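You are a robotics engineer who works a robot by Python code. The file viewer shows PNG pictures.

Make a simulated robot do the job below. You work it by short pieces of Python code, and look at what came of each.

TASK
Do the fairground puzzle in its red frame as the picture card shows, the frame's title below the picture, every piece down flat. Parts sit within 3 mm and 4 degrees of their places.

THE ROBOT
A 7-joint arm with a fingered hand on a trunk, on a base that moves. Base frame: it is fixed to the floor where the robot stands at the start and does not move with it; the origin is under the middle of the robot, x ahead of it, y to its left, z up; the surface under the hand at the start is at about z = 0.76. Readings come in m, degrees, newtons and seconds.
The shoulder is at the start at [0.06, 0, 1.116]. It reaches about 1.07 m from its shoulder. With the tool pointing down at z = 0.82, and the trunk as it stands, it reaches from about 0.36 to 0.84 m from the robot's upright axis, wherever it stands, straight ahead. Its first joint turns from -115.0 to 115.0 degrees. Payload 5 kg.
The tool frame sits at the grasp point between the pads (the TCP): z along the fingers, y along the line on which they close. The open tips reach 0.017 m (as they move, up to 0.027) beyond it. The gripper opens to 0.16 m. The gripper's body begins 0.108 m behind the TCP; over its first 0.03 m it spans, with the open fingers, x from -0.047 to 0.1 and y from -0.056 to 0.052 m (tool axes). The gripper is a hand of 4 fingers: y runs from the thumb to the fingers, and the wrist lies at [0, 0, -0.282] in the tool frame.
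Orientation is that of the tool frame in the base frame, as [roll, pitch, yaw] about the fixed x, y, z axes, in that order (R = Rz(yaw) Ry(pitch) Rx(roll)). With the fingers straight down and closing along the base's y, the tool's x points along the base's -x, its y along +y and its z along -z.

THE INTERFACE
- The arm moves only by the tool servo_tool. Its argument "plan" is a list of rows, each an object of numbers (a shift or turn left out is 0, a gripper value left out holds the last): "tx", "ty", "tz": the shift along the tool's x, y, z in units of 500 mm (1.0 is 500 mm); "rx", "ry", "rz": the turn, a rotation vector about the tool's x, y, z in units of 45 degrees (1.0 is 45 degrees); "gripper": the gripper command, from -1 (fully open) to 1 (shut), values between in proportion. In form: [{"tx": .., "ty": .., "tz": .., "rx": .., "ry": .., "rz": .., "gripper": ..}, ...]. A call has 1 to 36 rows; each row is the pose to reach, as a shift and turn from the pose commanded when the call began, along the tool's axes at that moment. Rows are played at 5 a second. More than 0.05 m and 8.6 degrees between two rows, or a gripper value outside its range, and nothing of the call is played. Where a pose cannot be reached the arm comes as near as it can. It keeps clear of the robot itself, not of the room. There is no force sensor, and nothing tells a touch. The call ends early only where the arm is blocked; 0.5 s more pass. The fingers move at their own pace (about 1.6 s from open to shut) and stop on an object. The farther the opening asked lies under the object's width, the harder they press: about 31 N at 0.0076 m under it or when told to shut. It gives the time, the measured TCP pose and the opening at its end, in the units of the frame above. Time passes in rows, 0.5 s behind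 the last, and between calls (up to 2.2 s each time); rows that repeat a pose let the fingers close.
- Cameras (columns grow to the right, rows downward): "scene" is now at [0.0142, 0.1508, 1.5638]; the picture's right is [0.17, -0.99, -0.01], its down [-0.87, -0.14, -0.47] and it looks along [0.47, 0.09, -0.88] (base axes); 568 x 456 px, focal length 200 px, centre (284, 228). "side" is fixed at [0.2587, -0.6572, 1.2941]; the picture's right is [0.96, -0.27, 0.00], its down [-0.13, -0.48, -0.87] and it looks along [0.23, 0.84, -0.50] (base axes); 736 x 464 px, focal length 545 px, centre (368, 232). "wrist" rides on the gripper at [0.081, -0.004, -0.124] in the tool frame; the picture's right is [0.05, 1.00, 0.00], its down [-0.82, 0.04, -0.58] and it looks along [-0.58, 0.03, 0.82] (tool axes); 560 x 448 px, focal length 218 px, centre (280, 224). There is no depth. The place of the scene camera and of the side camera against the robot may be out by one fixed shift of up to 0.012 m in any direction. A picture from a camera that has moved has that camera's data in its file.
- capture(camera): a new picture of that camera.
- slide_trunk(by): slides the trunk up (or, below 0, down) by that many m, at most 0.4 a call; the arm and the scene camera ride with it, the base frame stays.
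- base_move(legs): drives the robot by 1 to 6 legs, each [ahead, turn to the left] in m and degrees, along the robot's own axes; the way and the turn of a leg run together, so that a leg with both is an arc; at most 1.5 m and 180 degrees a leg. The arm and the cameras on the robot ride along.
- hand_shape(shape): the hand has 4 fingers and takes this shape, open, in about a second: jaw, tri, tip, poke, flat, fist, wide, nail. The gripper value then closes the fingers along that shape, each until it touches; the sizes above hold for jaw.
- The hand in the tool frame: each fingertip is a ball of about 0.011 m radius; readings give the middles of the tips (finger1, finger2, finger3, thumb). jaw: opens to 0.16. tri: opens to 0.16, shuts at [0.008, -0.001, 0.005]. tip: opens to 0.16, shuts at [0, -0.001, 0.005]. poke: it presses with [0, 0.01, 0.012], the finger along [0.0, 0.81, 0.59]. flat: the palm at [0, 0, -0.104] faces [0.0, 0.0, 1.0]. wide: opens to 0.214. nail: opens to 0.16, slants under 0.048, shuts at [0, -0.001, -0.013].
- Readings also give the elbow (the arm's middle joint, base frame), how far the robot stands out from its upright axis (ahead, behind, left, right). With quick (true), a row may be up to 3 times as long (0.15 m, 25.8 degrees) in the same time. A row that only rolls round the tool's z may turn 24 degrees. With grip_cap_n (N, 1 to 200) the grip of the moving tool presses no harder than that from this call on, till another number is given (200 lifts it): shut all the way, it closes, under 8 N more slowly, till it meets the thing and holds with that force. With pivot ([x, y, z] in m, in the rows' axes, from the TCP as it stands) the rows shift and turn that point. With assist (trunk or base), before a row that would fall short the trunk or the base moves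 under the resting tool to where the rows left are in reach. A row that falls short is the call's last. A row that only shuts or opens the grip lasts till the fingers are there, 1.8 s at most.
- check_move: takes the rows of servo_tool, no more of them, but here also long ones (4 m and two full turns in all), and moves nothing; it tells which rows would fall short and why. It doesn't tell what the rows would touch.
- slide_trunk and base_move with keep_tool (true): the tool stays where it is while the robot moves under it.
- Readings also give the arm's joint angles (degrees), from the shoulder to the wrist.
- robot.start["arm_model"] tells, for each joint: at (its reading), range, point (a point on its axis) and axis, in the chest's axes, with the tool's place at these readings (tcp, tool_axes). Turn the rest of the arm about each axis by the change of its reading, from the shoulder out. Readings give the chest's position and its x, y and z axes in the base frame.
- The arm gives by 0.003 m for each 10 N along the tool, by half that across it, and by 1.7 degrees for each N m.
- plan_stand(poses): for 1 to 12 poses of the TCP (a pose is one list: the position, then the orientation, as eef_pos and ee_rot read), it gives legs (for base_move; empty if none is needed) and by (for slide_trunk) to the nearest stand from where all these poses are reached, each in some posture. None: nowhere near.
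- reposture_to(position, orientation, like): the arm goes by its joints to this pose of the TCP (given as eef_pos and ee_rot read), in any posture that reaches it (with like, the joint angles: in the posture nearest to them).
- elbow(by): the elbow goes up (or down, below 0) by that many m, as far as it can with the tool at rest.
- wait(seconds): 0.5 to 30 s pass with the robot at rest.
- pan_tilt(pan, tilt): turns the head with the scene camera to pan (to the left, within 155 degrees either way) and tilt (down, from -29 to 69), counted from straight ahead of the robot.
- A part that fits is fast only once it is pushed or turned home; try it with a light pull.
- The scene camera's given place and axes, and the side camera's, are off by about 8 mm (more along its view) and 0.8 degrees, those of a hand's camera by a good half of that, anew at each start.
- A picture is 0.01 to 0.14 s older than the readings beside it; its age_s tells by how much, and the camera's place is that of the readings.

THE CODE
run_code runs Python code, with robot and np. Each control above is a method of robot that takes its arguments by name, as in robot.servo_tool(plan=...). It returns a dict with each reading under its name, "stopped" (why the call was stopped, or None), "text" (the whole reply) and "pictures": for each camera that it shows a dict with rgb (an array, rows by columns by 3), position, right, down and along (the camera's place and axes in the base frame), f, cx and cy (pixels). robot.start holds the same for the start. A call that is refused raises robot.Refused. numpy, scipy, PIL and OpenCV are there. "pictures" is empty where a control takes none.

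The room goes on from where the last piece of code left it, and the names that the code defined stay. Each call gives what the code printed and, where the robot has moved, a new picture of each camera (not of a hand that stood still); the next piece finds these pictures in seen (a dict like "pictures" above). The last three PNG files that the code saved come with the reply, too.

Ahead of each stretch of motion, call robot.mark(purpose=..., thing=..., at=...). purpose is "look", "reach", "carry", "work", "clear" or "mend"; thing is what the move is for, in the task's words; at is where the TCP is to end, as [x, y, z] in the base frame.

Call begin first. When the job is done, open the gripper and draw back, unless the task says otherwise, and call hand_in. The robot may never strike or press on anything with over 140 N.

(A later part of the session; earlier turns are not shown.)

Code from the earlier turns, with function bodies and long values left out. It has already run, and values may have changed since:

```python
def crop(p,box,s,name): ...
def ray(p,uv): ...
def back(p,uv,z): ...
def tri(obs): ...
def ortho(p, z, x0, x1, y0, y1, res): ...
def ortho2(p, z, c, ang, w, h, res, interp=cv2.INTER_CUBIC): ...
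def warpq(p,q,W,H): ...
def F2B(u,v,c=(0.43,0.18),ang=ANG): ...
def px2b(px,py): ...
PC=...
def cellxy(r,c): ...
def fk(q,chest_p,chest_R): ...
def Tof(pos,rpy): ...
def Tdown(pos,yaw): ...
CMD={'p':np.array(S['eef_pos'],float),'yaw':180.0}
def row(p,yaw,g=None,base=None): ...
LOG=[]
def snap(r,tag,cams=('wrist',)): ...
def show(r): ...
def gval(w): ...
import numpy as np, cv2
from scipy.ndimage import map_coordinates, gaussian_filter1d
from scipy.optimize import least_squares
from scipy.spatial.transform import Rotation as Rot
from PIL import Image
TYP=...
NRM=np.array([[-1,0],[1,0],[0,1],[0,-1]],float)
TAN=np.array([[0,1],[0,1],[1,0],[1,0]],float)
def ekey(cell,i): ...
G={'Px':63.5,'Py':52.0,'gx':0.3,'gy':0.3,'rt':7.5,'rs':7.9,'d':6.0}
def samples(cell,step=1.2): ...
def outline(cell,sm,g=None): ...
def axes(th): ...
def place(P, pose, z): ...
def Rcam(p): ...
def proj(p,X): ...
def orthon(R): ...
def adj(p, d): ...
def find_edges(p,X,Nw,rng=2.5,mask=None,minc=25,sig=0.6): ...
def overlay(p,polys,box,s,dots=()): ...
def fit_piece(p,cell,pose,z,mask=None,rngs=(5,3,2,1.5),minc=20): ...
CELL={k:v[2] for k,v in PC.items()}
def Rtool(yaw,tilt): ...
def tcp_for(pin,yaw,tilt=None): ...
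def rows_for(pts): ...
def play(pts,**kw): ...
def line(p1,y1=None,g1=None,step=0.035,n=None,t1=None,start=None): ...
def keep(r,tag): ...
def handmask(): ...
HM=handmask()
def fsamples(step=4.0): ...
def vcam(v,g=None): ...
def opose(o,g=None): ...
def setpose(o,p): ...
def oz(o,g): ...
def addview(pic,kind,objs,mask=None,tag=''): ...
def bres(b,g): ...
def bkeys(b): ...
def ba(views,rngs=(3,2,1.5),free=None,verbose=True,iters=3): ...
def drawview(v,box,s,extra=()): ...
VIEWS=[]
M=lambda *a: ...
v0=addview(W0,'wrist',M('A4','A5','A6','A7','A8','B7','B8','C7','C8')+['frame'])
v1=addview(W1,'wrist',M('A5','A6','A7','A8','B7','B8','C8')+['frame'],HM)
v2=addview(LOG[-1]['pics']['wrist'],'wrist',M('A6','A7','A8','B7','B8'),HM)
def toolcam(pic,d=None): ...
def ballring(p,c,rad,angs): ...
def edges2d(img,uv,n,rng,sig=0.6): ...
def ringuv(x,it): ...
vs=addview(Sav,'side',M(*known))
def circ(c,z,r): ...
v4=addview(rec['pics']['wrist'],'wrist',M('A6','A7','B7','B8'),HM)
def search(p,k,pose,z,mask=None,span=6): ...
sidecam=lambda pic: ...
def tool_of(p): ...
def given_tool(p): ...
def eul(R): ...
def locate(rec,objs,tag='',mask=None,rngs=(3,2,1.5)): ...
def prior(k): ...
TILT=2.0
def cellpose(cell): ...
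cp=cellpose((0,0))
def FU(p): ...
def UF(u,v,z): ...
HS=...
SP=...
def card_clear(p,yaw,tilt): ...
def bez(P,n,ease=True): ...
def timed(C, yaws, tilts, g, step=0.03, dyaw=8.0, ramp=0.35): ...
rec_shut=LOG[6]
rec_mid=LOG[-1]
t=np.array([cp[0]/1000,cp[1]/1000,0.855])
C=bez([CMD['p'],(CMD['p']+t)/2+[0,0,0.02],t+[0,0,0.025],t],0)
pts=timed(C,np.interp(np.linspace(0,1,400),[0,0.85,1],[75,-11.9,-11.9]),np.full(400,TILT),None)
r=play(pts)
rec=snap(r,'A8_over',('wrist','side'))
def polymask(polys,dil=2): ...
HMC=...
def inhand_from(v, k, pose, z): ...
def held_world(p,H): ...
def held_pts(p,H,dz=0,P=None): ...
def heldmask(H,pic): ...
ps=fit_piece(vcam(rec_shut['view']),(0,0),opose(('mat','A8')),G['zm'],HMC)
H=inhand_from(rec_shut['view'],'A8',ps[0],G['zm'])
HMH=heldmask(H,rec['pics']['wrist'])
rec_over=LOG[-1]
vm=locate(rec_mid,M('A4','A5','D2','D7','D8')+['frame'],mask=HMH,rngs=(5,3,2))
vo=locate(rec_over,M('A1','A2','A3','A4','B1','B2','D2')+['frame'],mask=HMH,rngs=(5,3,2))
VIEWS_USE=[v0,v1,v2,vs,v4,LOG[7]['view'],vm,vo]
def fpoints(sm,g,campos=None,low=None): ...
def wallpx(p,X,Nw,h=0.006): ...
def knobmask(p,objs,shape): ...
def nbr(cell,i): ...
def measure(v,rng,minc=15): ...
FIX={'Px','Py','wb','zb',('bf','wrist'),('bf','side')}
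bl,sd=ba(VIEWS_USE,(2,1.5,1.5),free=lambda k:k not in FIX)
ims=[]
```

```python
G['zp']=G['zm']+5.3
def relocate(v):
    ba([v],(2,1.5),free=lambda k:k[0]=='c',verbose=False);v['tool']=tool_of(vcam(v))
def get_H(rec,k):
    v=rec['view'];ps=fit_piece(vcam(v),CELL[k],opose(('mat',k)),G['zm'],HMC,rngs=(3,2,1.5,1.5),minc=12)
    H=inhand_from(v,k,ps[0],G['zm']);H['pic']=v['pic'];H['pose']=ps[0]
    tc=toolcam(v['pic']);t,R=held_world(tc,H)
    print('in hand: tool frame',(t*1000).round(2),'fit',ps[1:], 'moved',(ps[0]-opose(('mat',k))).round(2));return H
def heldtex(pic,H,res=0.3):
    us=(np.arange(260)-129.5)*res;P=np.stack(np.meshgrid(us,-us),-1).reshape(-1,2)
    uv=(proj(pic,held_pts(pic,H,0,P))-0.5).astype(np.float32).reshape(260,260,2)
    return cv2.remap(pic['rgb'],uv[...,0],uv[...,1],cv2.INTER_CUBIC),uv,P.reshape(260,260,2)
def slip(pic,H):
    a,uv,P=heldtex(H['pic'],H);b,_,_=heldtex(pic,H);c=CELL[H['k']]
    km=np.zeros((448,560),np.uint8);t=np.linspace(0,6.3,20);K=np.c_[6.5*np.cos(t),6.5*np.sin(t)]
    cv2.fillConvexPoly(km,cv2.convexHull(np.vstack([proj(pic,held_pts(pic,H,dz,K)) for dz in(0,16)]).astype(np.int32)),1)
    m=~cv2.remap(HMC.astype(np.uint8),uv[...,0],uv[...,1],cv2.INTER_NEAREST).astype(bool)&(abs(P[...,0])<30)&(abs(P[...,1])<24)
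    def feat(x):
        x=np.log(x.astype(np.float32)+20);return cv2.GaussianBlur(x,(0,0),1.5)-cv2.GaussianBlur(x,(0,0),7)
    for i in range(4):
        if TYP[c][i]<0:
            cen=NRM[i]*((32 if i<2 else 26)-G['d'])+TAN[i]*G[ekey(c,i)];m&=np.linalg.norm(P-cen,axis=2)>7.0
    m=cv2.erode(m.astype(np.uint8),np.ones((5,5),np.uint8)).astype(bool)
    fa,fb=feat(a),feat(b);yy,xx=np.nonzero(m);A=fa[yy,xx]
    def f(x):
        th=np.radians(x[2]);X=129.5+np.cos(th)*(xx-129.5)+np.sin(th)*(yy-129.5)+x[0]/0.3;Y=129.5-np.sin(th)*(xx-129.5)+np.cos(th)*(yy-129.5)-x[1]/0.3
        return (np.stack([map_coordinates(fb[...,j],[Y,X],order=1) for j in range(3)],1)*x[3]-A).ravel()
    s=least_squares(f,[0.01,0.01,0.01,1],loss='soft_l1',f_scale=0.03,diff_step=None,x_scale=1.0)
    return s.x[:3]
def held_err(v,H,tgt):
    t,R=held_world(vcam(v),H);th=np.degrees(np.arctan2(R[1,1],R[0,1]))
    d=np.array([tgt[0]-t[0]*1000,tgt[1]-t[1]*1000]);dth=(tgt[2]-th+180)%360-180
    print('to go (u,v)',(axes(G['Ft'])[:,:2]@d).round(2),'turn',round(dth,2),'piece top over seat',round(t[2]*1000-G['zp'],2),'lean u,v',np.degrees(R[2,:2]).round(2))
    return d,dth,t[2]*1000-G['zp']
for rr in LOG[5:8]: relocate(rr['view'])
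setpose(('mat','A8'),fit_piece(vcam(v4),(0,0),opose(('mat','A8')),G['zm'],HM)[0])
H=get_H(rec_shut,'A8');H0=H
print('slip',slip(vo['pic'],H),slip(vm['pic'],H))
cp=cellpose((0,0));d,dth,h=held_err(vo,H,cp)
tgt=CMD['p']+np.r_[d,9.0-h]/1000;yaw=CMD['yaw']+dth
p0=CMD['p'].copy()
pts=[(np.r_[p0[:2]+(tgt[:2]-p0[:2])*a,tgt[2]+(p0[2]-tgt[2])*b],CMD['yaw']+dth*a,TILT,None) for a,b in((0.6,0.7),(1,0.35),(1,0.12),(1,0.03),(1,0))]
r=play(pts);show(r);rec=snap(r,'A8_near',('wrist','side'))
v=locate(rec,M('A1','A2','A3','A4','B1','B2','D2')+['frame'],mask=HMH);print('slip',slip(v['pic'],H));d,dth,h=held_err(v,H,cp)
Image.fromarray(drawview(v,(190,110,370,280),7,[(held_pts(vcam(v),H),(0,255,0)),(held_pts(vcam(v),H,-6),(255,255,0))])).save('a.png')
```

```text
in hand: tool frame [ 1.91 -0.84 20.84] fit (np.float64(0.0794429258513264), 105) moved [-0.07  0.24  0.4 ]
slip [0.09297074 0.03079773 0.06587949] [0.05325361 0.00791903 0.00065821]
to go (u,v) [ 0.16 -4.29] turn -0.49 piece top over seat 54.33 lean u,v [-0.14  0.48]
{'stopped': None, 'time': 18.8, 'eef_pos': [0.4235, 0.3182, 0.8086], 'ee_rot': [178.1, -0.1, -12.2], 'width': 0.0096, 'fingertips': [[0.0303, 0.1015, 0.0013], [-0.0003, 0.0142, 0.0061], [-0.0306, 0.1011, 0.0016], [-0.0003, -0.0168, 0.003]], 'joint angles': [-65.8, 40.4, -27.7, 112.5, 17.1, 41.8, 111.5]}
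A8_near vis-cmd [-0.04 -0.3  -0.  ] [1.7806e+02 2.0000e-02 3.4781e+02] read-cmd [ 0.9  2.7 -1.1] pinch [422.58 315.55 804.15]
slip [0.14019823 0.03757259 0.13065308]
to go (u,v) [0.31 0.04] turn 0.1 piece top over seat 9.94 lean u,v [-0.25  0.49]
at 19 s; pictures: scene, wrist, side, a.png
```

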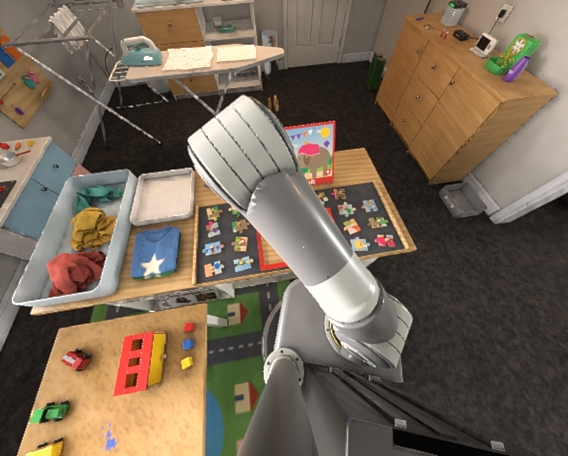

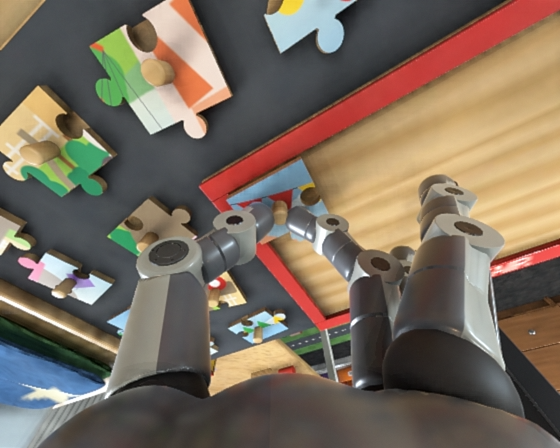

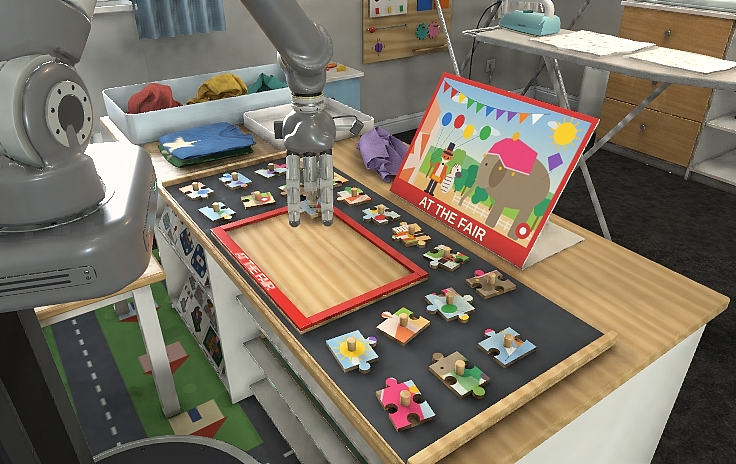

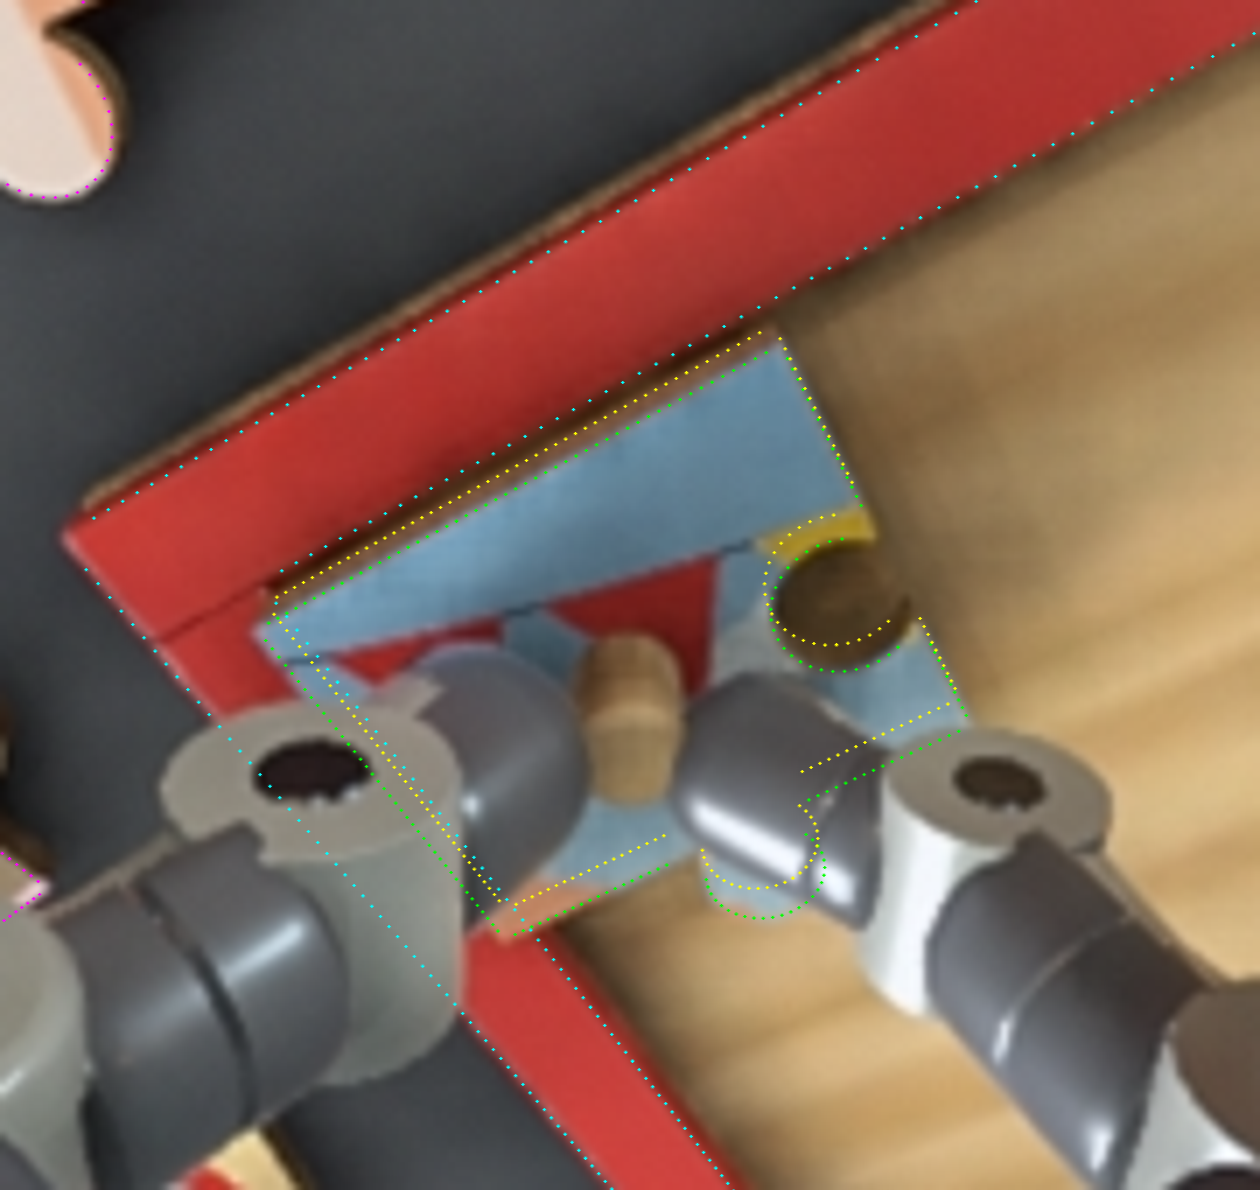

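```python
p0=CMD['p'].copy();tgt=p0+np.r_[d,-h-0.3]/1000
pts=[(np.r_[tgt[:2],p0[2]+(tgt[2]-p0[2])*b],CMD['yaw']+dth,TILT,None) for b in(0.25,0.5,0.8,1)]
r=play(pts);show(r);rec=snap(r,'A8_set',('wrist','side'))
v=locate(rec,M('A1','A2','A3','A4','B1','B2','D2')+['frame'],mask=HMH);print('slip',slip(v['pic'],H));d,dth,h=held_err(v,H,cp)
Image.fromarray(drawview(v,(190,110,370,280),7,[(held_pts(vcam(v),H),(0,255,0))])).save('a.png')
```

```text
{'stopped': None, 'time': 19.8, 'eef_pos': [0.4221, 0.316, 0.7993], 'ee_rot': [178.1, -0.1, -12.2], 'width': 0.0096, 'fingertips': [[0.0303, 0.1015, 0.0013], [-0.0003, 0.0142, 0.0061], [-0.0306, 0.1011, 0.0016], [0.0, -0.017, 0.0042]], 'joint angles': [-65.3, 41.4, -27.1, 112.5, 18.2, 40.6, 111.3]}
A8_set vis-cmd [-0.98 -0.34  0.53] [1.7807e+02 1.0000e-02 3.4781e+02] read-cmd [-0.6  0.7 -0.1] pinch [421.78 315.23 794.44]
slip [ 0.21282239 -0.08691621 -0.49592145]
to go (u,v) [0.28 0.89] turn 0.1 piece top over seat 0.23 lean u,v [-0.25  0.5 ]
at 20 s; pictures: scene, wrist, side, a.png
```

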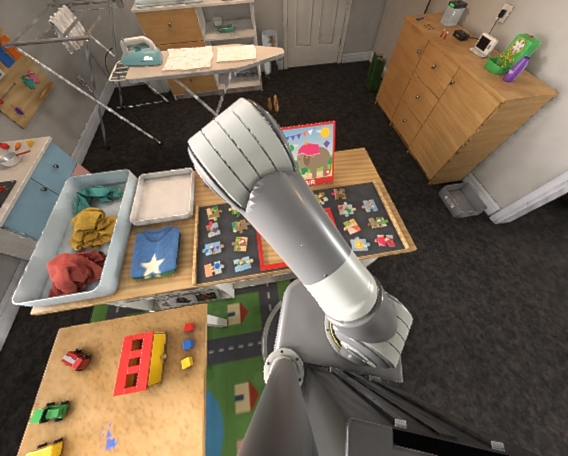

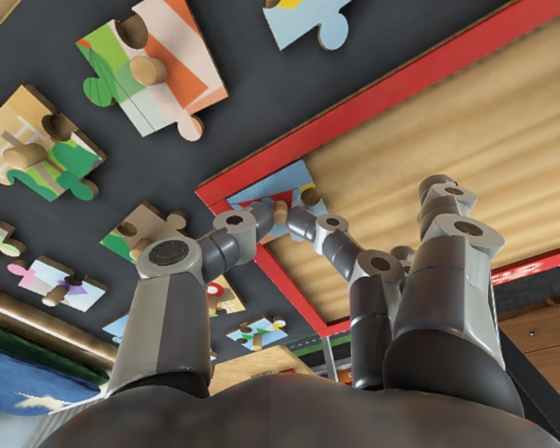

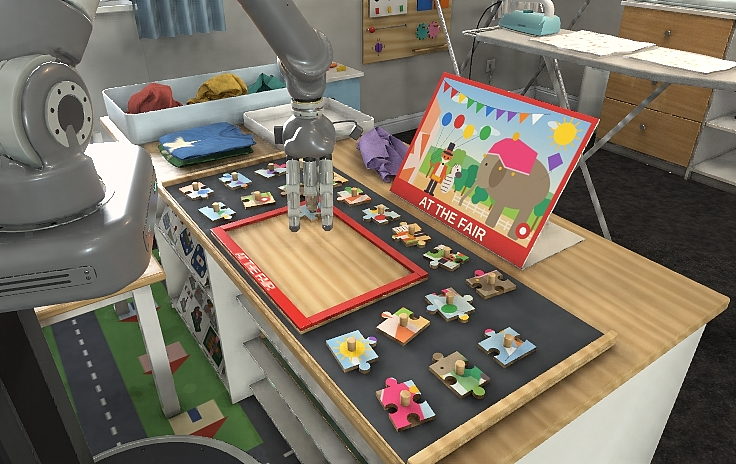

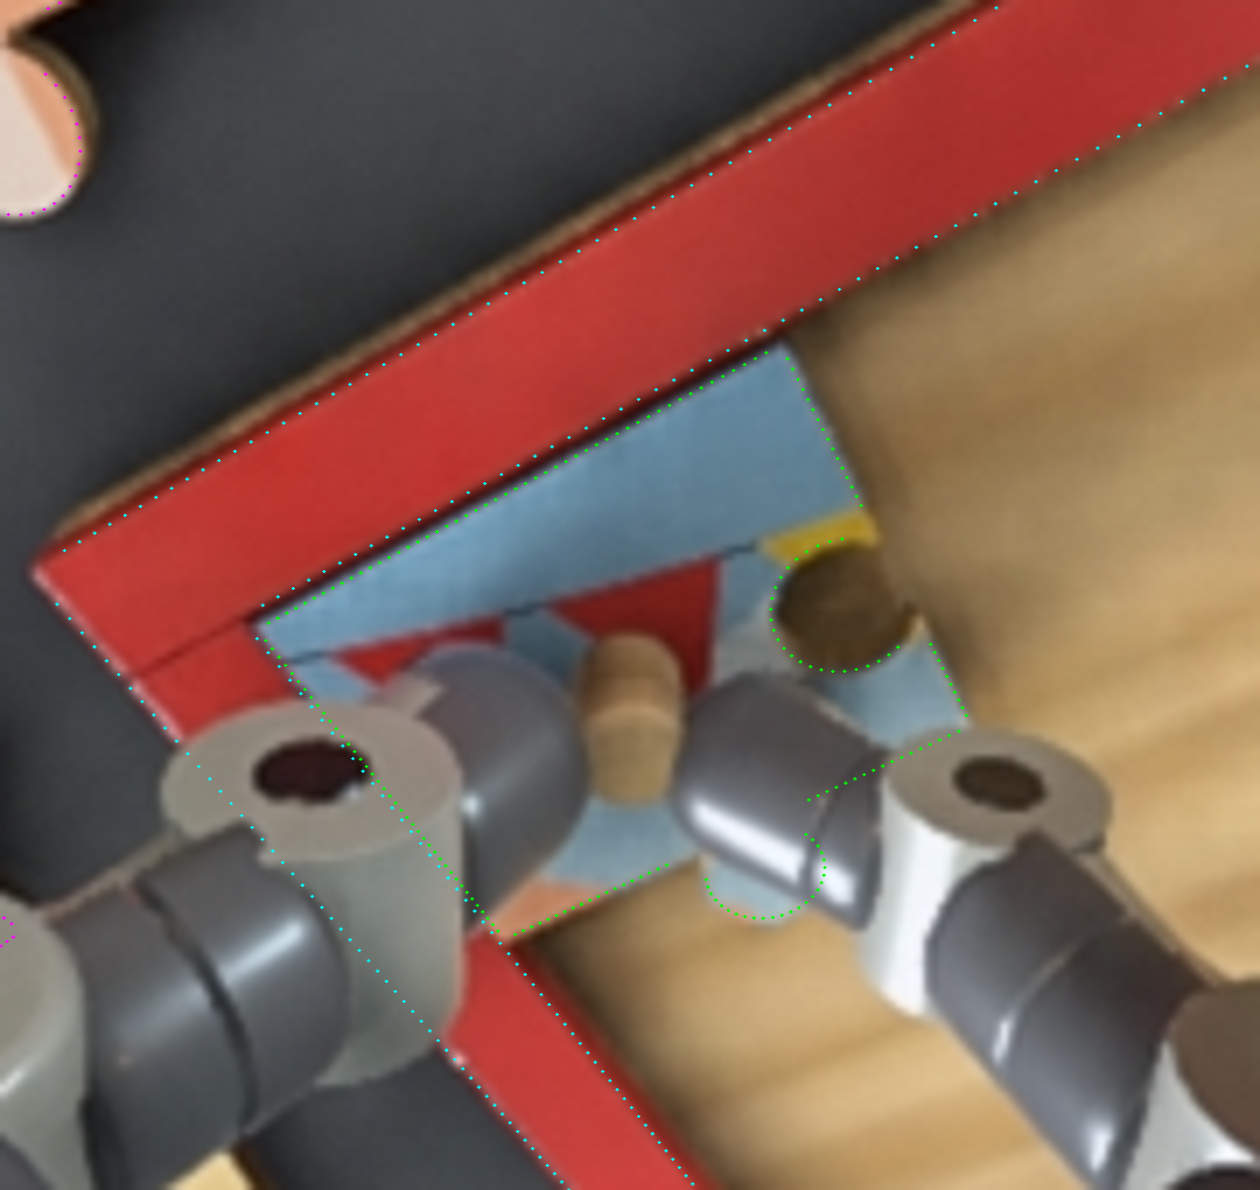

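```python
tgt=CMD['p']+np.r_[d,0]/1000
r=play([(tgt,CMD['yaw'],TILT,None)]);show(r);rec=snap(r,'A8_set2',('wrist',))
v=locate(rec,M('A1','A2','A3','A4','B1','B2','D2')+['frame'],mask=HMH);print('slip',slip(v['pic'],H));d,dth,h=held_err(v,H,cp)
for rr in LOG[2:]:
    vv=rr.get('view') or [w for w in VIEWS if w.get('rec') is rr][0]
    t,R=tool_of(vcam(vv));print(rr['tag'],((t-rr['cmd'][0])*1000).round(2),(eul(R)-[180-(rr['cmd'][2] if len(rr['cmd'])>2 else 0),0,rr['cmd'][1]%360]).round(2),rr['joint angles'])
```

```text
{'stopped': None, 'time': 20.4, 'eef_pos': [0.4225, 0.3151, 0.7999], 'ee_rot': [178.1, -0.1, -12.2], 'width': 0.0098, 'fingertips': [[0.0303, 0.1015, 0.0013], [-0.0003, 0.0142, 0.0061], [-0.0306, 0.1011, 0.0016], [0.0, -0.017, 0.0042]], 'joint angles': [-65.2, 41.3, -27.1, 112.6, 18.2, 40.5, 111.2]}
A8_set2 vis-cmd [-1.18 -1.55  0.65] [178.08  -0.   347.82] read-cmd [-1.1 -0.2  0.5] pinch [422.51 314.06 794.57]
slip [ 0.16896051 -0.03577433 -0.42200779]
to go (u,v) [-1.07  0.59] turn 0.09 piece top over seat 0.36 lean u,v [-0.26  0.52]
A8_high [-0.59 -0.36 -1.59] [-0.13  0.11  0.02] [12.7, 36.8, 4.4, 88.2, -21.4, 64.4, -114.5]
A8_hover [-1.39 -0.5  -1.57] [ 0.02  0.02 -0.09] [14.4, 53.4, 6.4, 76.4, -18.4, 59.6, -114.9]
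A8_hover2 [-0.13  0.75 -0.49] [ 0.02  0.09 -0.11] [13.2, 50.1, 6.7, 83.6, -17.1, 54.8, -111.5]
A8_down [ 0.4  -1.03  2.5 ] [ 0.04  0.04 -0.14] [13.3, 51.7, 6.7, 83.6, -16.9, 52.9, -111.0]
A8_shut [ 0.8   0.03 -0.07] [-0.41  0.3  -0.08] [11.9, 51.4, 5.7, 84.2, -17.6, 51.9, -109.2]
A8_lift [-1.69 -0.67 -2.36] [-0.13  0.09 -0.05] [11.9, 47.7, 5.8, 84.8, -18.7, 55.8, -110.2]
A8_mid [-1.3   0.18 -0.76] [ 0.03 -0.27  0.13] [-43.8, 14.7, -15.4, 132.1, -5.8, 37.7, 30.8]
A8_over [ 0.08 -0.57 -0.95] [-0.04 -0.03  0.31] [-67.8, 35.9, -30.6, 111.9, 11.9, 47.6, 112.0]
A8_near [-0.04 -0.3  -0.  ] [0.06 0.02 0.2 ] [-65.8, 40.4, -27.7, 112.5, 17.1, 41.8, 111.5]
A8_set [-0.98 -0.34  0.53] [0.07 0.01 0.11] [-65.3, 41.4, -27.1, 112.5, 18.2, 40.6, 111.3]
A8_set2 [-1.18 -1.55  0.65] [ 0.08 -0.    0.11] [-65.2, 41.3, -27.1, 112.6, 18.2, 40.5, 111.2]
at 20 s; pictures: scene, wrist, side
```

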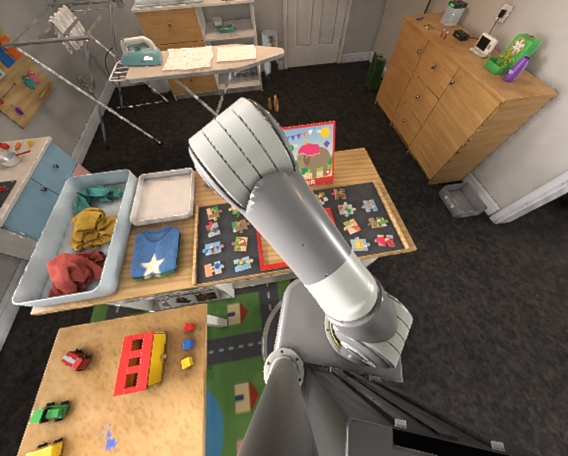

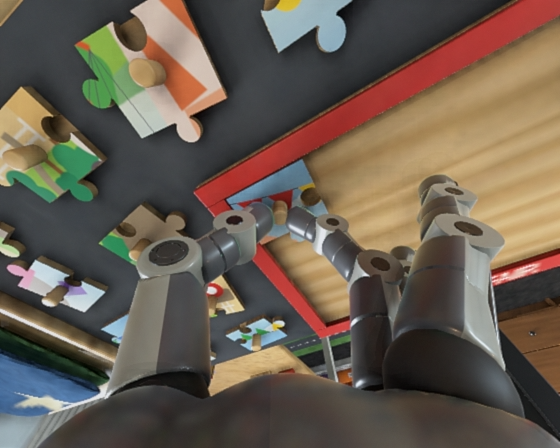

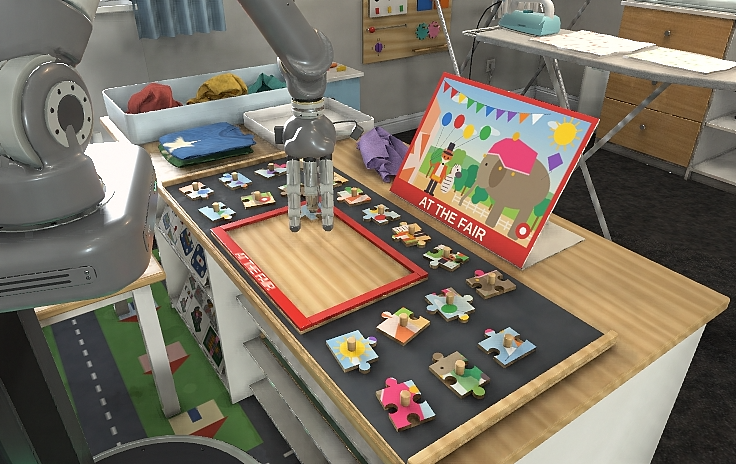

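```python
p0=CMD['p'].copy();tgt=p0+np.r_[d,0]/1000;tprev=v['tool'][0]
r=play([(p0+(tgt-p0)*a,CMD['yaw'],TILT,None) for a in(0.5,1,1)]);show(r);rec=snap(r,'A8_set3',('wrist',))
print('commanded',d.round(2))
v=locate(rec,M('A1','A2','A3','A4','B1','B2','D2')+['frame'],mask=HMH);print('moved',((v['tool'][0]-tprev)*1000).round(2));print('slip',slip(v['pic'],H));d,dth,h=held_err(v,H,cp)
print(r['text'])
```

```text
{'stopped': None, 'time': 21.0, 'eef_pos': [0.4225, 0.3164, 0.7992], 'ee_rot': [178.1, -0.1, -12.2], 'width': 0.0098, 'fingertips': [[0.0303, 0.1015, 0.0013], [-0.0003, 0.0142, 0.0061], [-0.0306, 0.1011, 0.0016], [0.0, -0.017, 0.0042]], 'joint angles': [-65.3, 41.3, -27.1, 112.6, 18.2, 40.5, 111.3]}
commanded [0.19 1.2 ]
A8_set3 vis-cmd [-2.   -1.88  0.87] [ 1.7808e+02 -1.0000e-02  3.4781e+02] read-cmd [-1.3 -0.1 -0.2] pinch [421.89 314.93 794.78]
moved [-0.63  0.87  0.21]
slip [ 0.19266122  0.02863099 -0.0377967 ]
to go (u,v) [-0.04  0.88] turn 0.1 piece top over seat 0.57 lean u,v [-0.25  0.53]
time: 21.0
eef_pos: [0.4225, 0.3164, 0.7992]
ee_rot: [178.1, -0.1, -12.2]
width: 0.0098
shape: tip
fingertips: [[0.0303, 0.1015, 0.0013], [-0.0003, 0.0142, 0.0061], [-0.0306, 0.1011, 0.0016], [0.0, -0.017, 0.0042]]
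joint angles: [-65.3, 41.3, -27.1, 112.6, 18.2, 40.5, 111.3]
elbow: [0.1906, 0.248, 1.3845]
joints allow a turn about the tool's z of: [120.0, -340.0]
trunk travel left (down, up): [-0.725, 0.265]
robot x, y, heading: [-0.0041, -0.0018, -0.2]
stands out: [0.531, 0.302, 0.393, 0.347]
chest position: [0.0007, -0.0129, 1.1186]
chest axes: [[1.0, 0.0, -0.0001], [0.0, 0.9999, 0.0115], [0.0001, -0.0115, 0.9999]]
head pan, tilt: [9.5, 61.9]
at 21 s; pictures: scene, wrist, side
```

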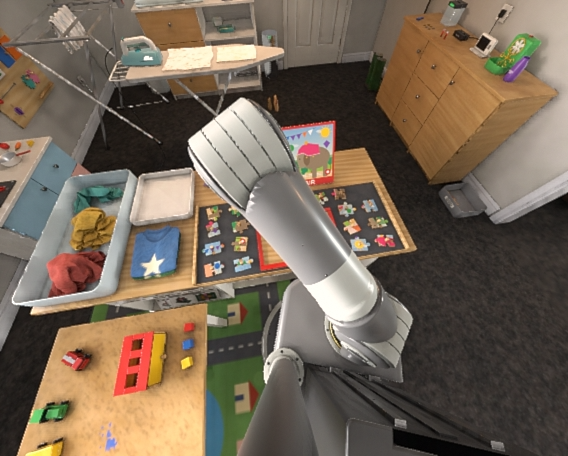

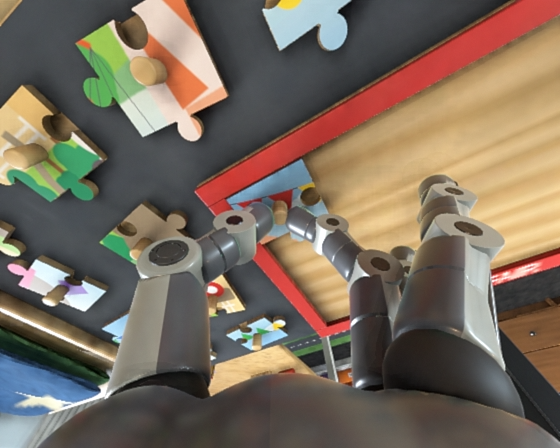

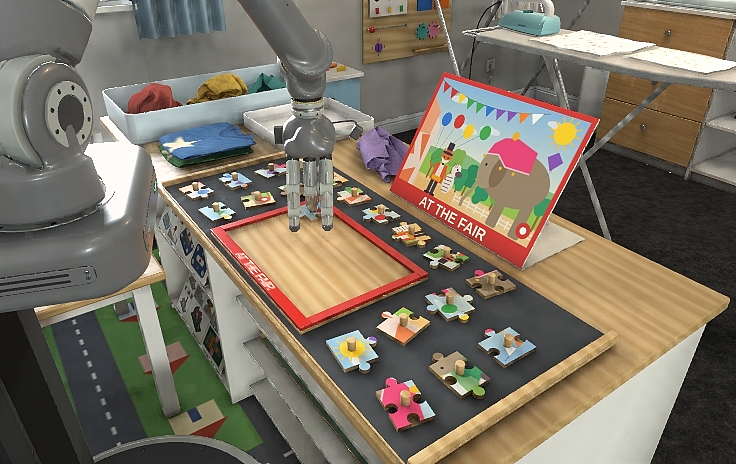

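```python
KEY='fingertips at the last pose, as now bent (base frame)'
def probe(n=10):
    R0=Rtool(CMD['yaw'],CMD['tilt']);out=[]
    for i in range(n):
        s=np.ones(3)*(i+0.5-n/2)/n*0.001;dd=R0.T@s/0.5
        out.append(np.array(robot.check_move(plan=[dict(tx=float(dd[0]),ty=float(dd[1]),tz=float(dd[2]))])[KEY])-s)
    return np.mean(out,0)
ft=probe();mine=CMD['p']+np.array(LOG[-1]['fingertips'])@Rtool(CMD['yaw'],CMD['tilt']).T
print(((ft-mine)*1000).round(2))
def jac(q,rec):
    T0,_=fk(q,rec['chest position'],rec['chest axes']);J=np.zeros((6,7))
    for i in range(7):
        q2=np.array(q,float);q2[i]+=0.01;T,_=fk(q2,rec['chest position'],rec['chest axes'])
        J[:3,i]=(T[:3,3]-T0[:3,3])*1000/0.01;J[3:,i]=np.degrees(Rot.from_matrix(T[:3,:3]@T0[:3,:3].T).as_rotvec())/0.01
    return J
np.set_printoptions(suppress=True,linewidth=170)
print(jac(LOG[-1]['joint angles'],LOG[-1]).round(2))
for rr in LOG: print(rr['tag'],rr['time'],rr['chest position'],rr['robot x, y, heading'],rr['elbow'],rr['trunk travel left (down, up)'])
```

```text
[[-0.12  0.7  -2.17]
 [ 0.34  0.31 -1.33]
 [ 0.6   0.16 -1.86]
 [-0.01  0.14 -1.14]]
[[ 5.67 -2.35 -7.63 -6.63 -0.94 -4.2  -0.  ]
 [-6.34 -5.11  6.31 -8.05  2.65 -0.67 -0.  ]
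 [ 0.   -7.8  -2.24 -3.62 -0.11  0.05  0.  ]
 [ 0.   -0.91  0.28 -0.67  0.53 -0.14 -0.01]
 [-0.    0.42  0.6   0.68  0.15  0.83 -0.04]
 [-1.   -0.    0.75 -0.3  -0.83 -0.54 -1.  ]]
start 0.0 [-0.0013, -0.0135, 1.1184] [-0.0041, -0.0018, -0.2] [0.2412, -0.0371, 1.46] [-0.725, 0.265]
tipshape 0.9 [-0.0013, -0.0135, 1.1184] [-0.0041, -0.0018, -0.2] [0.2412, -0.0371, 1.46] [-0.725, 0.265]
A8_high 3.4 [-0.0013, -0.0135, 1.1184] [-0.0041, -0.0018, -0.2] [0.3189, -0.0539, 1.4017] [-0.725, 0.265]
A8_hover 5.2 [-0.0015, -0.0135, 1.1184] [-0.0041, -0.0018, -0.2] [0.3848, -0.0783, 1.3116] [-0.725, 0.265]
A8_hover2 6.3 [-0.0014, -0.0135, 1.1184] [-0.0041, -0.0018, -0.2] [0.3753, -0.0682, 1.3357] [-0.725, 0.265]
A8_down 7.2 [-0.0017, -0.0135, 1.1185] [-0.0041, -0.0018, -0.2] [0.3811, -0.0732, 1.3263] [-0.725, 0.265]
A8_shut 9.5 [-0.0013, -0.0135, 1.1184] [-0.0041, -0.0018, -0.2] [0.3834, -0.0639, 1.3282] [-0.725, 0.265]
A8_lift 10.8 [-0.001, -0.0136, 1.1183] [-0.0041, -0.0018, -0.2] [0.3667, -0.06, 1.3502] [-0.725, 0.265]
A8_mid 14.5 [-0.0013, -0.0134, 1.1186] [-0.0041, -0.0018, -0.2] [0.1644, 0.0838, 1.4802] [-0.725, 0.265]
A8_over 17.5 [0.0008, -0.0127, 1.1186] [-0.0041, -0.0018, -0.2] [0.174, 0.2259, 1.4079] [-0.725, 0.265]
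A8_near 18.8 [0.0008, -0.0127, 1.1186] [-0.0041, -0.0018, -0.2] [0.1883, 0.2427, 1.3877] [-0.725, 0.265]
A8_set 19.8 [0.0007, -0.0128, 1.1186] [-0.0041, -0.0018, -0.2] [0.1916, 0.2501, 1.3837] [-0.725, 0.265]
A8_set2 20.4 [0.0007, -0.0129, 1.1186] [-0.0041, -0.0018, -0.2] [0.1948, 0.249, 1.3807] [-0.725, 0.265]
A8_set3 21.0 [0.0007, -0.0129, 1.1186] [-0.0041, -0.0018, -0.2] [0.1906, 0.248, 1.3845] [-0.725, 0.265]
at 21 s; pictures: scene, wrist, side
```

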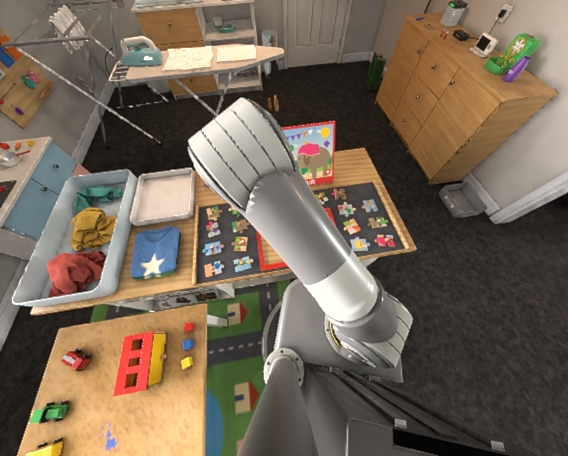

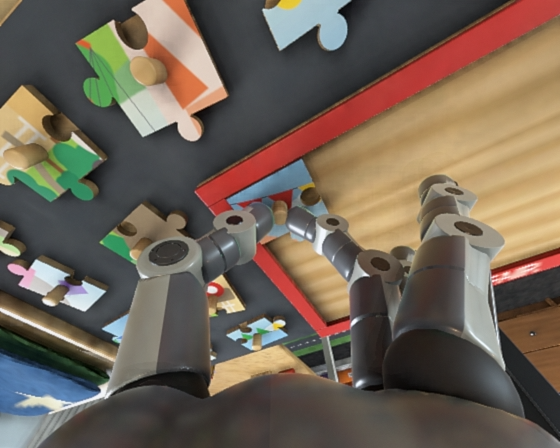

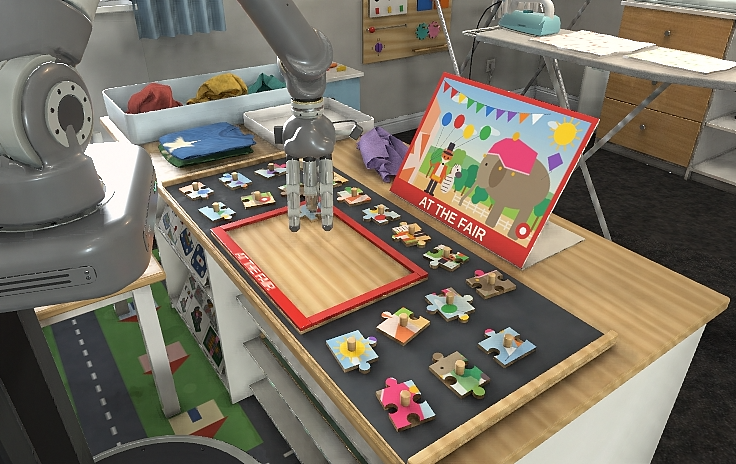

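```python
robot.mark(purpose='clear',thing='puzzle piece with the red flags (top-left corner)',at=[float(CMD['p'][0]),float(CMD['p'][1]),0.84])
tprev=v['tool'][0]
r=play([(CMD['p'],CMD['yaw'],TILT,gval(0.024))]);show(r);rec=snap(r,'A8_open',('wrist',))
HMO=HM|HMC
v=locate(rec,M('A1','A2','A3','A4','B1','B2','D2')+['frame'],mask=HMH|HM);print('moved',((v['tool'][0]-tprev)*1000).round(2))
ps=fit_piece(vcam(v),(0,0),cp,G['zp'],HMO,rngs=(2,1.5),minc=10);print(axes(G['Ft'])[:,:2]@(ps[0]-cp)[:2],ps[0][2]-cp[2],ps[1:])
c=(0,0);Image.fromarray(drawview(v,(190,110,370,280),7,[(place(outline(c,samples(c))[0],ps[0],G['zp']),(0,255,0))])).save('a.png')
```

```text
{'stopped': None, 'time': 22.5, 'eef_pos': [0.4225, 0.3164, 0.7992], 'ee_rot': [178.1, -0.1, -12.2], 'width': 0.0234, 'fingertips': [[0.0301, 0.1201, -0.0102], [-0.0007, 0.022, 0.0062], [-0.0305, 0.1202, -0.0105], [-0.001, -0.024, 0.0037]], 'joint angles': [-65.3, 41.3, -27.1, 112.6, 18.2, 40.5, 111.3]}
A8_open vis-cmd [-1.93 -1.92  0.88] [178.1   -0.01 347.81] read-cmd [-1.3 -0.1 -0.2] pinch [421.96 314.89 794.79]
moved [ 0.08 -0.04  0.01]
[ 0.28496695 -0.71657325] -0.14602344656359634 (np.float64(0.08442163127975191), 88)
at 23 s; pictures: scene, wrist, side, a.png
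```

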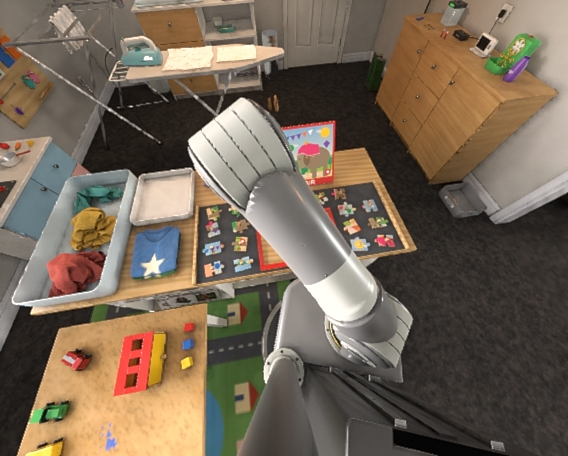

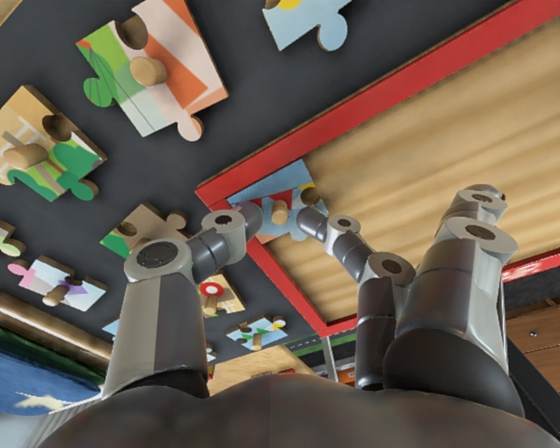

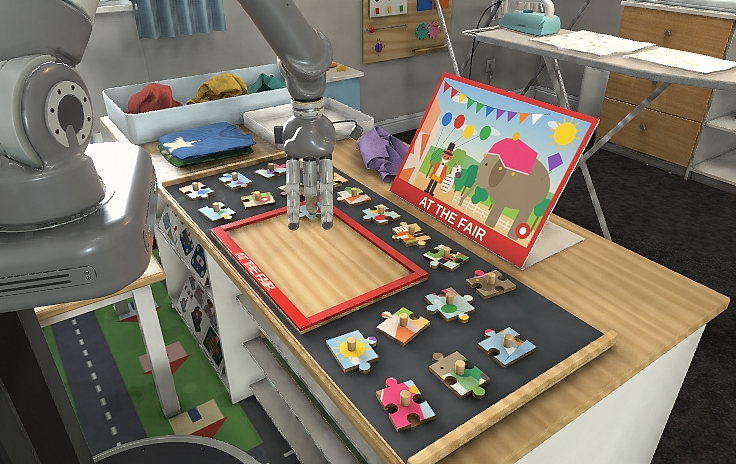

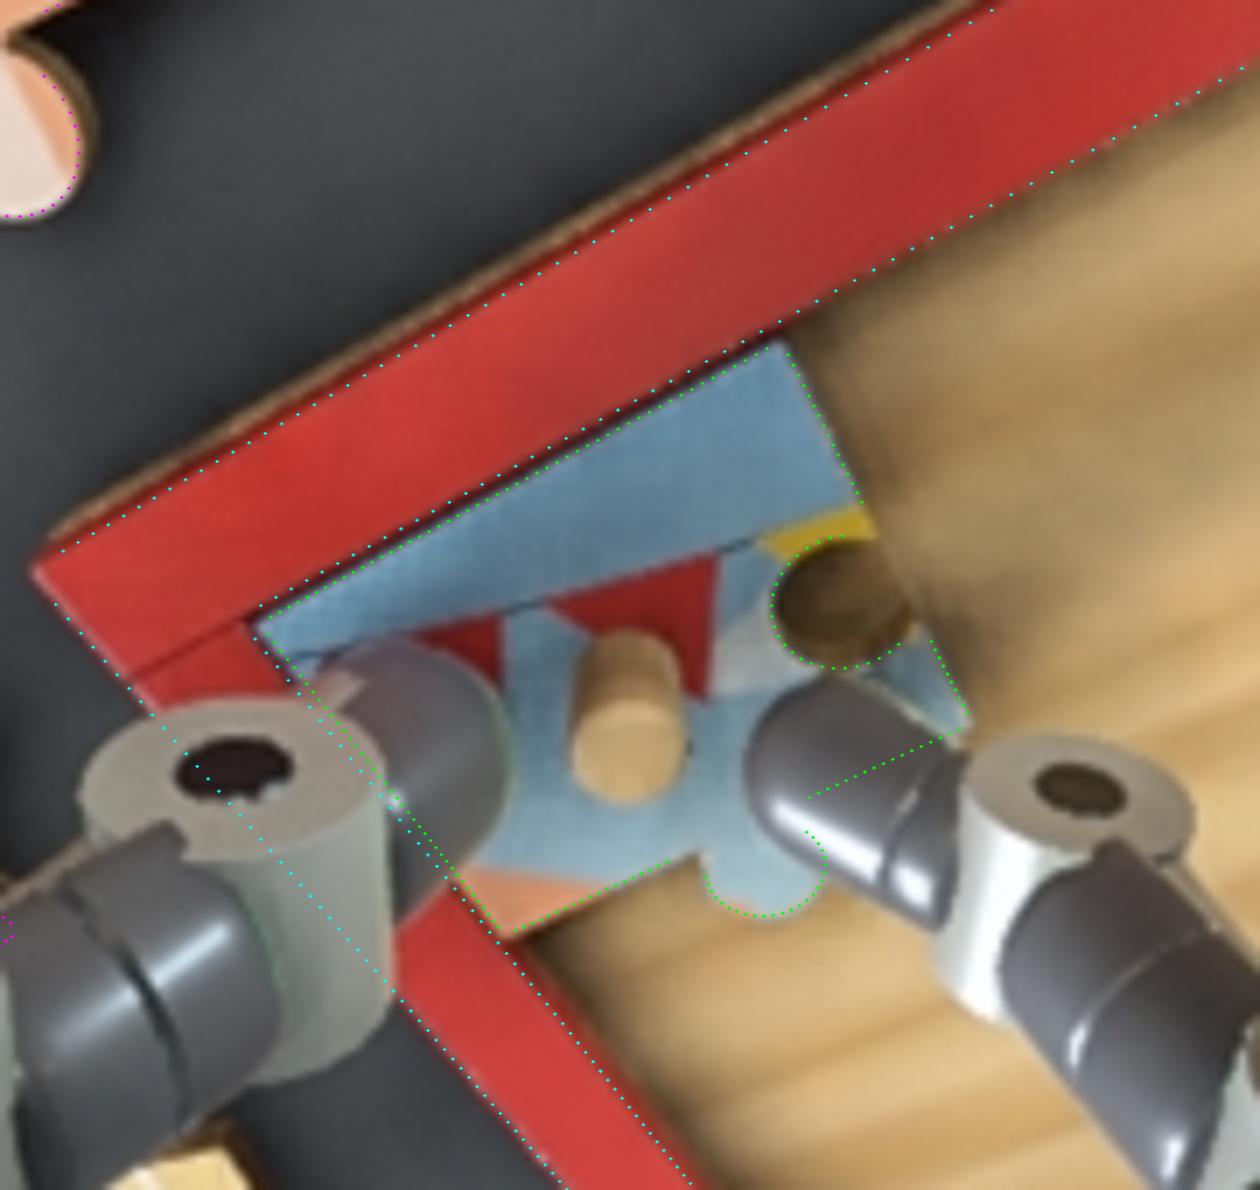

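```python
def recview(rr): return rr.get('view') or [w for w in VIEWS if w.get('rec') is rr][0]
for a,b in zip(LOG[3:-1],LOG[4:]):
    qa,qb=np.array(a['joint angles']),np.array(b['joint angles'])
    if abs(qb-qa).max()>12: continue
    J=jac((qa+qb)/2,a);Jn=J.copy();Jn[:3]/=1000*np.pi/180
    Ra,Rb=Rtool(a['cmd'][1],a['cmd'][2]),Rtool(b['cmd'][1],b['cmd'][2])
    dc=np.r_[(b['cmd'][0]-a['cmd'][0])*1000,np.degrees(Rot.from_matrix(Rb@Ra.T).as_rotvec())]
    (ta,Ra),(tb,Rb)=tool_of(vcam(recview(a))),tool_of(vcam(recview(b)))
    da=np.r_[(tb-ta)*1000,np.degrees(Rot.from_matrix(Rb@Ra.T).as_rotvec())]
    nul=np.linalg.svd(J)[2][-1];nul*=np.sign(nul[0])
    print(b['tag'],'\n cmd',dc.round(2),'act',da.round(2),'\n minnorm cmd',(np.linalg.pinv(J)@dc).round(2),'\n minnorm act',(np.linalg.pinv(J)@da).round(2),'\n read       ',(qb-qa).round(2),'null',nul.round(2),round(nul@(qb-qa),2))
```

```text
A8_hover2 
 cmd [-24.5  22.   -4.    0.    0.    0. ] act [-23.25  23.25  -2.91  -0.    -0.07  -0.02] 
 minnorm cmd [-1.05 -3.18  0.29  7.19  1.34 -4.88  3.21] 
 minnorm act [-1.18 -3.19  0.29  7.03  1.32 -4.76  3.3 ] 
 read        [-1.2 -3.3  0.3  7.2  1.3 -4.8  3.4] null [ 0.38  0.03  0.58 -0.   -0.61  0.02  0.38] 0.04
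A8_down 
 cmd [ -2.4    0.12 -20.68   0.     0.     0.  ] act [ -1.87  -1.65 -17.69  -0.02   0.05  -0.04] 
 minnorm cmd [ 0.02  1.71 -0.04  0.34  0.49 -2.42  0.75] 
 minnorm act [ 0.13  1.54 -0.07  0.12  0.37 -1.91  0.49] 
 read        [ 0.1  1.6  0.   0.   0.2 -1.9  0.5] null [ 0.38  0.03  0.56 -0.   -0.61  0.02  0.4 ] 0.14
A8_shut 
 cmd [ 0.    0.69  1.98 -2.    0.   -0.  ] act [ 0.4   1.75 -0.59 -1.55 -0.26  0.05] 
 minnorm cmd [-1.87 -0.5  -1.4   0.42 -1.11 -0.36  1.99] 
 minnorm act [-1.5  -0.3  -1.03  0.55 -0.7  -0.95  1.79] 
 read        [-1.4 -0.3 -1.   0.6 -0.7 -1.   1.8] null [ 0.37  0.03  0.56 -0.   -0.62  0.02  0.4 ] 0.05
A8_lift 
 cmd [ 0.  0. 40.  0.  0.  0.] act [-2.49 -0.7  37.71 -0.28  0.21  0.04] 
 minnorm cmd [ 0.09 -3.81  0.12  0.35 -0.77  4.11 -1.41] 
 minnorm act [-0.08 -3.79 -0.09  0.7  -0.92  3.86 -1.16] 
 read        [ 0.  -3.7  0.1  0.6 -1.1  3.9 -1. ] null [ 0.38  0.03  0.57 -0.   -0.61  0.02  0.39] 0.31
A8_near 
 cmd [ -3.99  -1.6  -45.33  -0.     0.    -0.49] act [ -4.11  -1.34 -44.39   0.12   0.03  -0.6 ] 
 minnorm cmd [ 2.08  4.56  2.98  0.58  5.14 -5.9  -0.35] 
 minnorm act [ 2.11  4.42  2.98  0.62  5.17 -5.83 -0.35] 
 read        [ 2.   4.5  2.9  0.6  5.2 -5.8 -0.5] null [ 0.43 -0.15  0.54 -0.   -0.5  -0.16  0.48] -0.19
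A8_set 
 cmd [  0.14  -0.28 -10.24   0.    -0.     0.1 ] act [-0.8  -0.32 -9.71  0.   -0.01  0.  ] 
 minnorm cmd [ 0.64  1.13  0.77 -0.12  1.03 -1.23 -0.31] 
 minnorm act [ 0.49  1.01  0.71  0.03  1.04 -1.26 -0.16] 
 read        [ 0.5  1.   0.6  0.   1.1 -1.2 -0.2] null [ 0.41 -0.14  0.51 -0.   -0.53 -0.17  0.5 ] -0.11
A8_set2 
 cmd [0.93 0.04 0.   0.   0.   0.  ] act [ 0.74 -1.17  0.13  0.01 -0.01  0.  ] 
 minnorm cmd [ 0.09  0.06 -0.   -0.13 -0.04  0.08 -0.06] 
 minnorm act [ 0.15 -0.05  0.    0.07  0.01 -0.06 -0.15] 
 read        [ 0.1 -0.1  0.   0.1  0.  -0.1 -0.1] null [ 0.41 -0.14  0.5  -0.   -0.53 -0.17  0.5 ] 0.02
A8_set3 
 cmd [0.19 1.2  0.   0.   0.   0.  ] act [-0.63  0.87  0.21 -0.   -0.01 -0.  ] 
 minnorm cmd [-0.07  0.09 -0.01 -0.18 -0.04  0.12  0.08] 
 minnorm act [-0.15 -0.01 -0.03 -0.01 -0.02  0.03  0.13] 
 read        [-0.1  0.   0.   0.   0.   0.   0.1] null [ 0.41 -0.14  0.5  -0.   -0.53 -0.17  0.5 ] 0.01
A8_open 
 cmd [0. 0. 0. 0. 0. 0.] act [ 0.08 -0.04  0.01  0.02  0.   -0.  ] 
 minnorm cmd [0. 0. 0. 0. 0. 0. 0.] 
 minnorm act [ 0.03 -0.01  0.01  0.    0.01 -0.01 -0.02] 
 read        [0. 0. 0. 0. 0. 0. 0.] null [ 0.41 -0.14  0.5  -0.   -0.53 -0.17  0.5 ] 0.0
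at 23 s; pictures: none, as the robot has not moved
```

```python
setpose(('put','A8'),ps[0]);PUT={(0,0):'A8'};ONMAT=[k for k in PC if k!='A8']
PIN=np.array([0,-0.0015,0.005]);GZ=21.2
def grasp_tcp(k,yaw):
    o=opose(('mat',k));t=tcp_for([o[0]/1000,o[1]/1000,0],yaw);t[2]=(G['zm']+GZ)/1000;return t
def knob_clear(p,yaw,skip=()):
    R=Rtool(yaw,TILT);m=(9,None)
    ks=[(opose(('mat',k)),G['zm'],k) for k in ONMAT if k not in skip]+[(opose(('put',k)),G['zp'],k) for k in PUT.values() if k not in skip]
    for c,rad in HS+SP:
        X=(p+R@np.array(c))*1000
        for o,z,k in ks:
            dd=np.hypot(max(np.hypot(X[0]-o[0],X[1]-o[1])-6,0),max(X[2]-z-16,0))/1000-rad
            if dd<m[0]:m=(dd,k)
    return m
def visible(p,objs):
    out=[]
    for o in objs:
        ps=opose(o);X=np.array([ps[0],ps[1],oz(o,G)])/1000
        if (X-p['position'])@p['along']<0.05 or np.linalg.norm(X-p['position'])>0.36:continue
        u=proj(p,X)
        if -30<u[0]<590 and -30<u[1]<380: out.append(o)
    return out
def look(rec,mask,skip=(),rngs=(4,2.5,1.5),put=False):
    p=adj(rec['pics']['wrist'],[G[('he',j)] for j in range(6)])
    objs=visible(p,[('mat',k) for k in ONMAT if k not in skip]+([('put',k) for k in PUT.values()] if put else []))+['frame']
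    v=addview(rec['pics']['wrist'],'wrist',objs,mask,rec['tag']);v['rec']=rec;rec['view']=v;v['filled']=set(PUT)
    bl,sd=ba([v],rngs,free=lambda k:k[0]=='c',verbose=False)
    t,R=tool_of(vcam(v));c=rec['cmd'];v['tool']=(t,R);v['err']=(t-c[0])*1000
    rr=np.concatenate([b['r'] for b in bl])
    print(rec['tag'],'t=%.1f'%rec['time'],'vis-cmd',v['err'].round(2),np.degrees(Rot.from_matrix(R@Rtool(c[1],c[2]).T).as_rotvec()).round(2),'n',len(rr),'res %.2f'%np.median(abs(rr)),'sd',np.round([sd[('c',v['id'],j)] for j in range(3)],2))
    return v
def transit(t,yaw,g=None,rise=0.028,top=None,drop=0.02,via=None,tail=()):
    p0=CMD['p'].copy();y0=CMD['yaw'];L=np.linalg.norm((t-p0)[:2])
    top=top or max(p0[2]+rise,t[2]+drop)+0.012+0.05*L
    a=p0+[0,0,rise];b=t+[0,0,drop]
    P=[a,np.r_[a[:2],top]]+([np.r_[via[:2],top]] if via is not None else [])+[np.r_[b[:2],top],b]
    C=bez(P,0);s=np.r_[0,np.cumsum(np.linalg.norm(np.diff(C,axis=0),axis=1))];s/=s[-1]
    pts=[(p0+[0,0,rise*f],y0,TILT,None) for f in((0.2,0.6) if rise>0 else ())]
    ys=y0+(yaw-y0)*s
    ds=np.maximum(np.linalg.norm(np.diff(C,axis=0),axis=1)/0.036,abs(np.diff(ys))/8.3);q=np.r_[0,np.cumsum(ds)]
    n=int(np.ceil(q[-1]+1.0));w=np.ones(n);w[0]=0.55;w[-1]=0.45;qq=np.r_[0,np.cumsum(w)/w.sum()*q[-1]]
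    pts+=[(np.array([np.interp(x,q,C[:,j]) for j in range(3)]),float(np.interp(x,q,ys)),TILT,g) for x in qq]
    pts+=[(t+[0,0,drop*f],yaw,TILT,g) for f in(0.35,0.08,0)]
    return pts
def dry(pts,skip=()):
    txt=robot.check_move(plan=rows_for(pts))['text'].split('\n')[0]
    kc=min((knob_clear(q[0],q[1],skip) for q in pts),key=lambda x:x[0])
    print(len(pts),'rows;',txt,'; card %.3f'%min(card_clear(*q[:3]) for q in pts),'knobs %.4f'%kc[0],kc[1])
    return txt.startswith('every')
k='D2';o=opose(('mat',k));print(o,(G['Ft']-o[2])%360)
yaw=10.0;t=grasp_tcp(k,yaw)
print(knob_clear(t,yaw,(k,)))
pts=transit(t+[0,0,0.022],yaw,gval(0.028),drop=0.012)
if dry(pts,('A8',k)):
    robot.mark(purpose='reach',thing='puzzle piece with the green flags',at=[float(x) for x in t])
    r=play(pts);rec=snap(r,'D2_hover');v=look(rec,HM)
```

```text
[ 231.72321219  375.25700401 -153.57370493] 173.31432102514162
(np.float64(0.061467169565706886), 'D1')
13 rows; every row is in reach ; card 0.159 knobs 0.0420 C2
D2_hover t=25.5 vis-cmd [-1.44 -1.71 -1.18] [ 0.16  0.27 -0.18] n 771 res 0.12 sd [0.11 0.13 0.08]
at 26 s; pictures: scene, wrist, side
```

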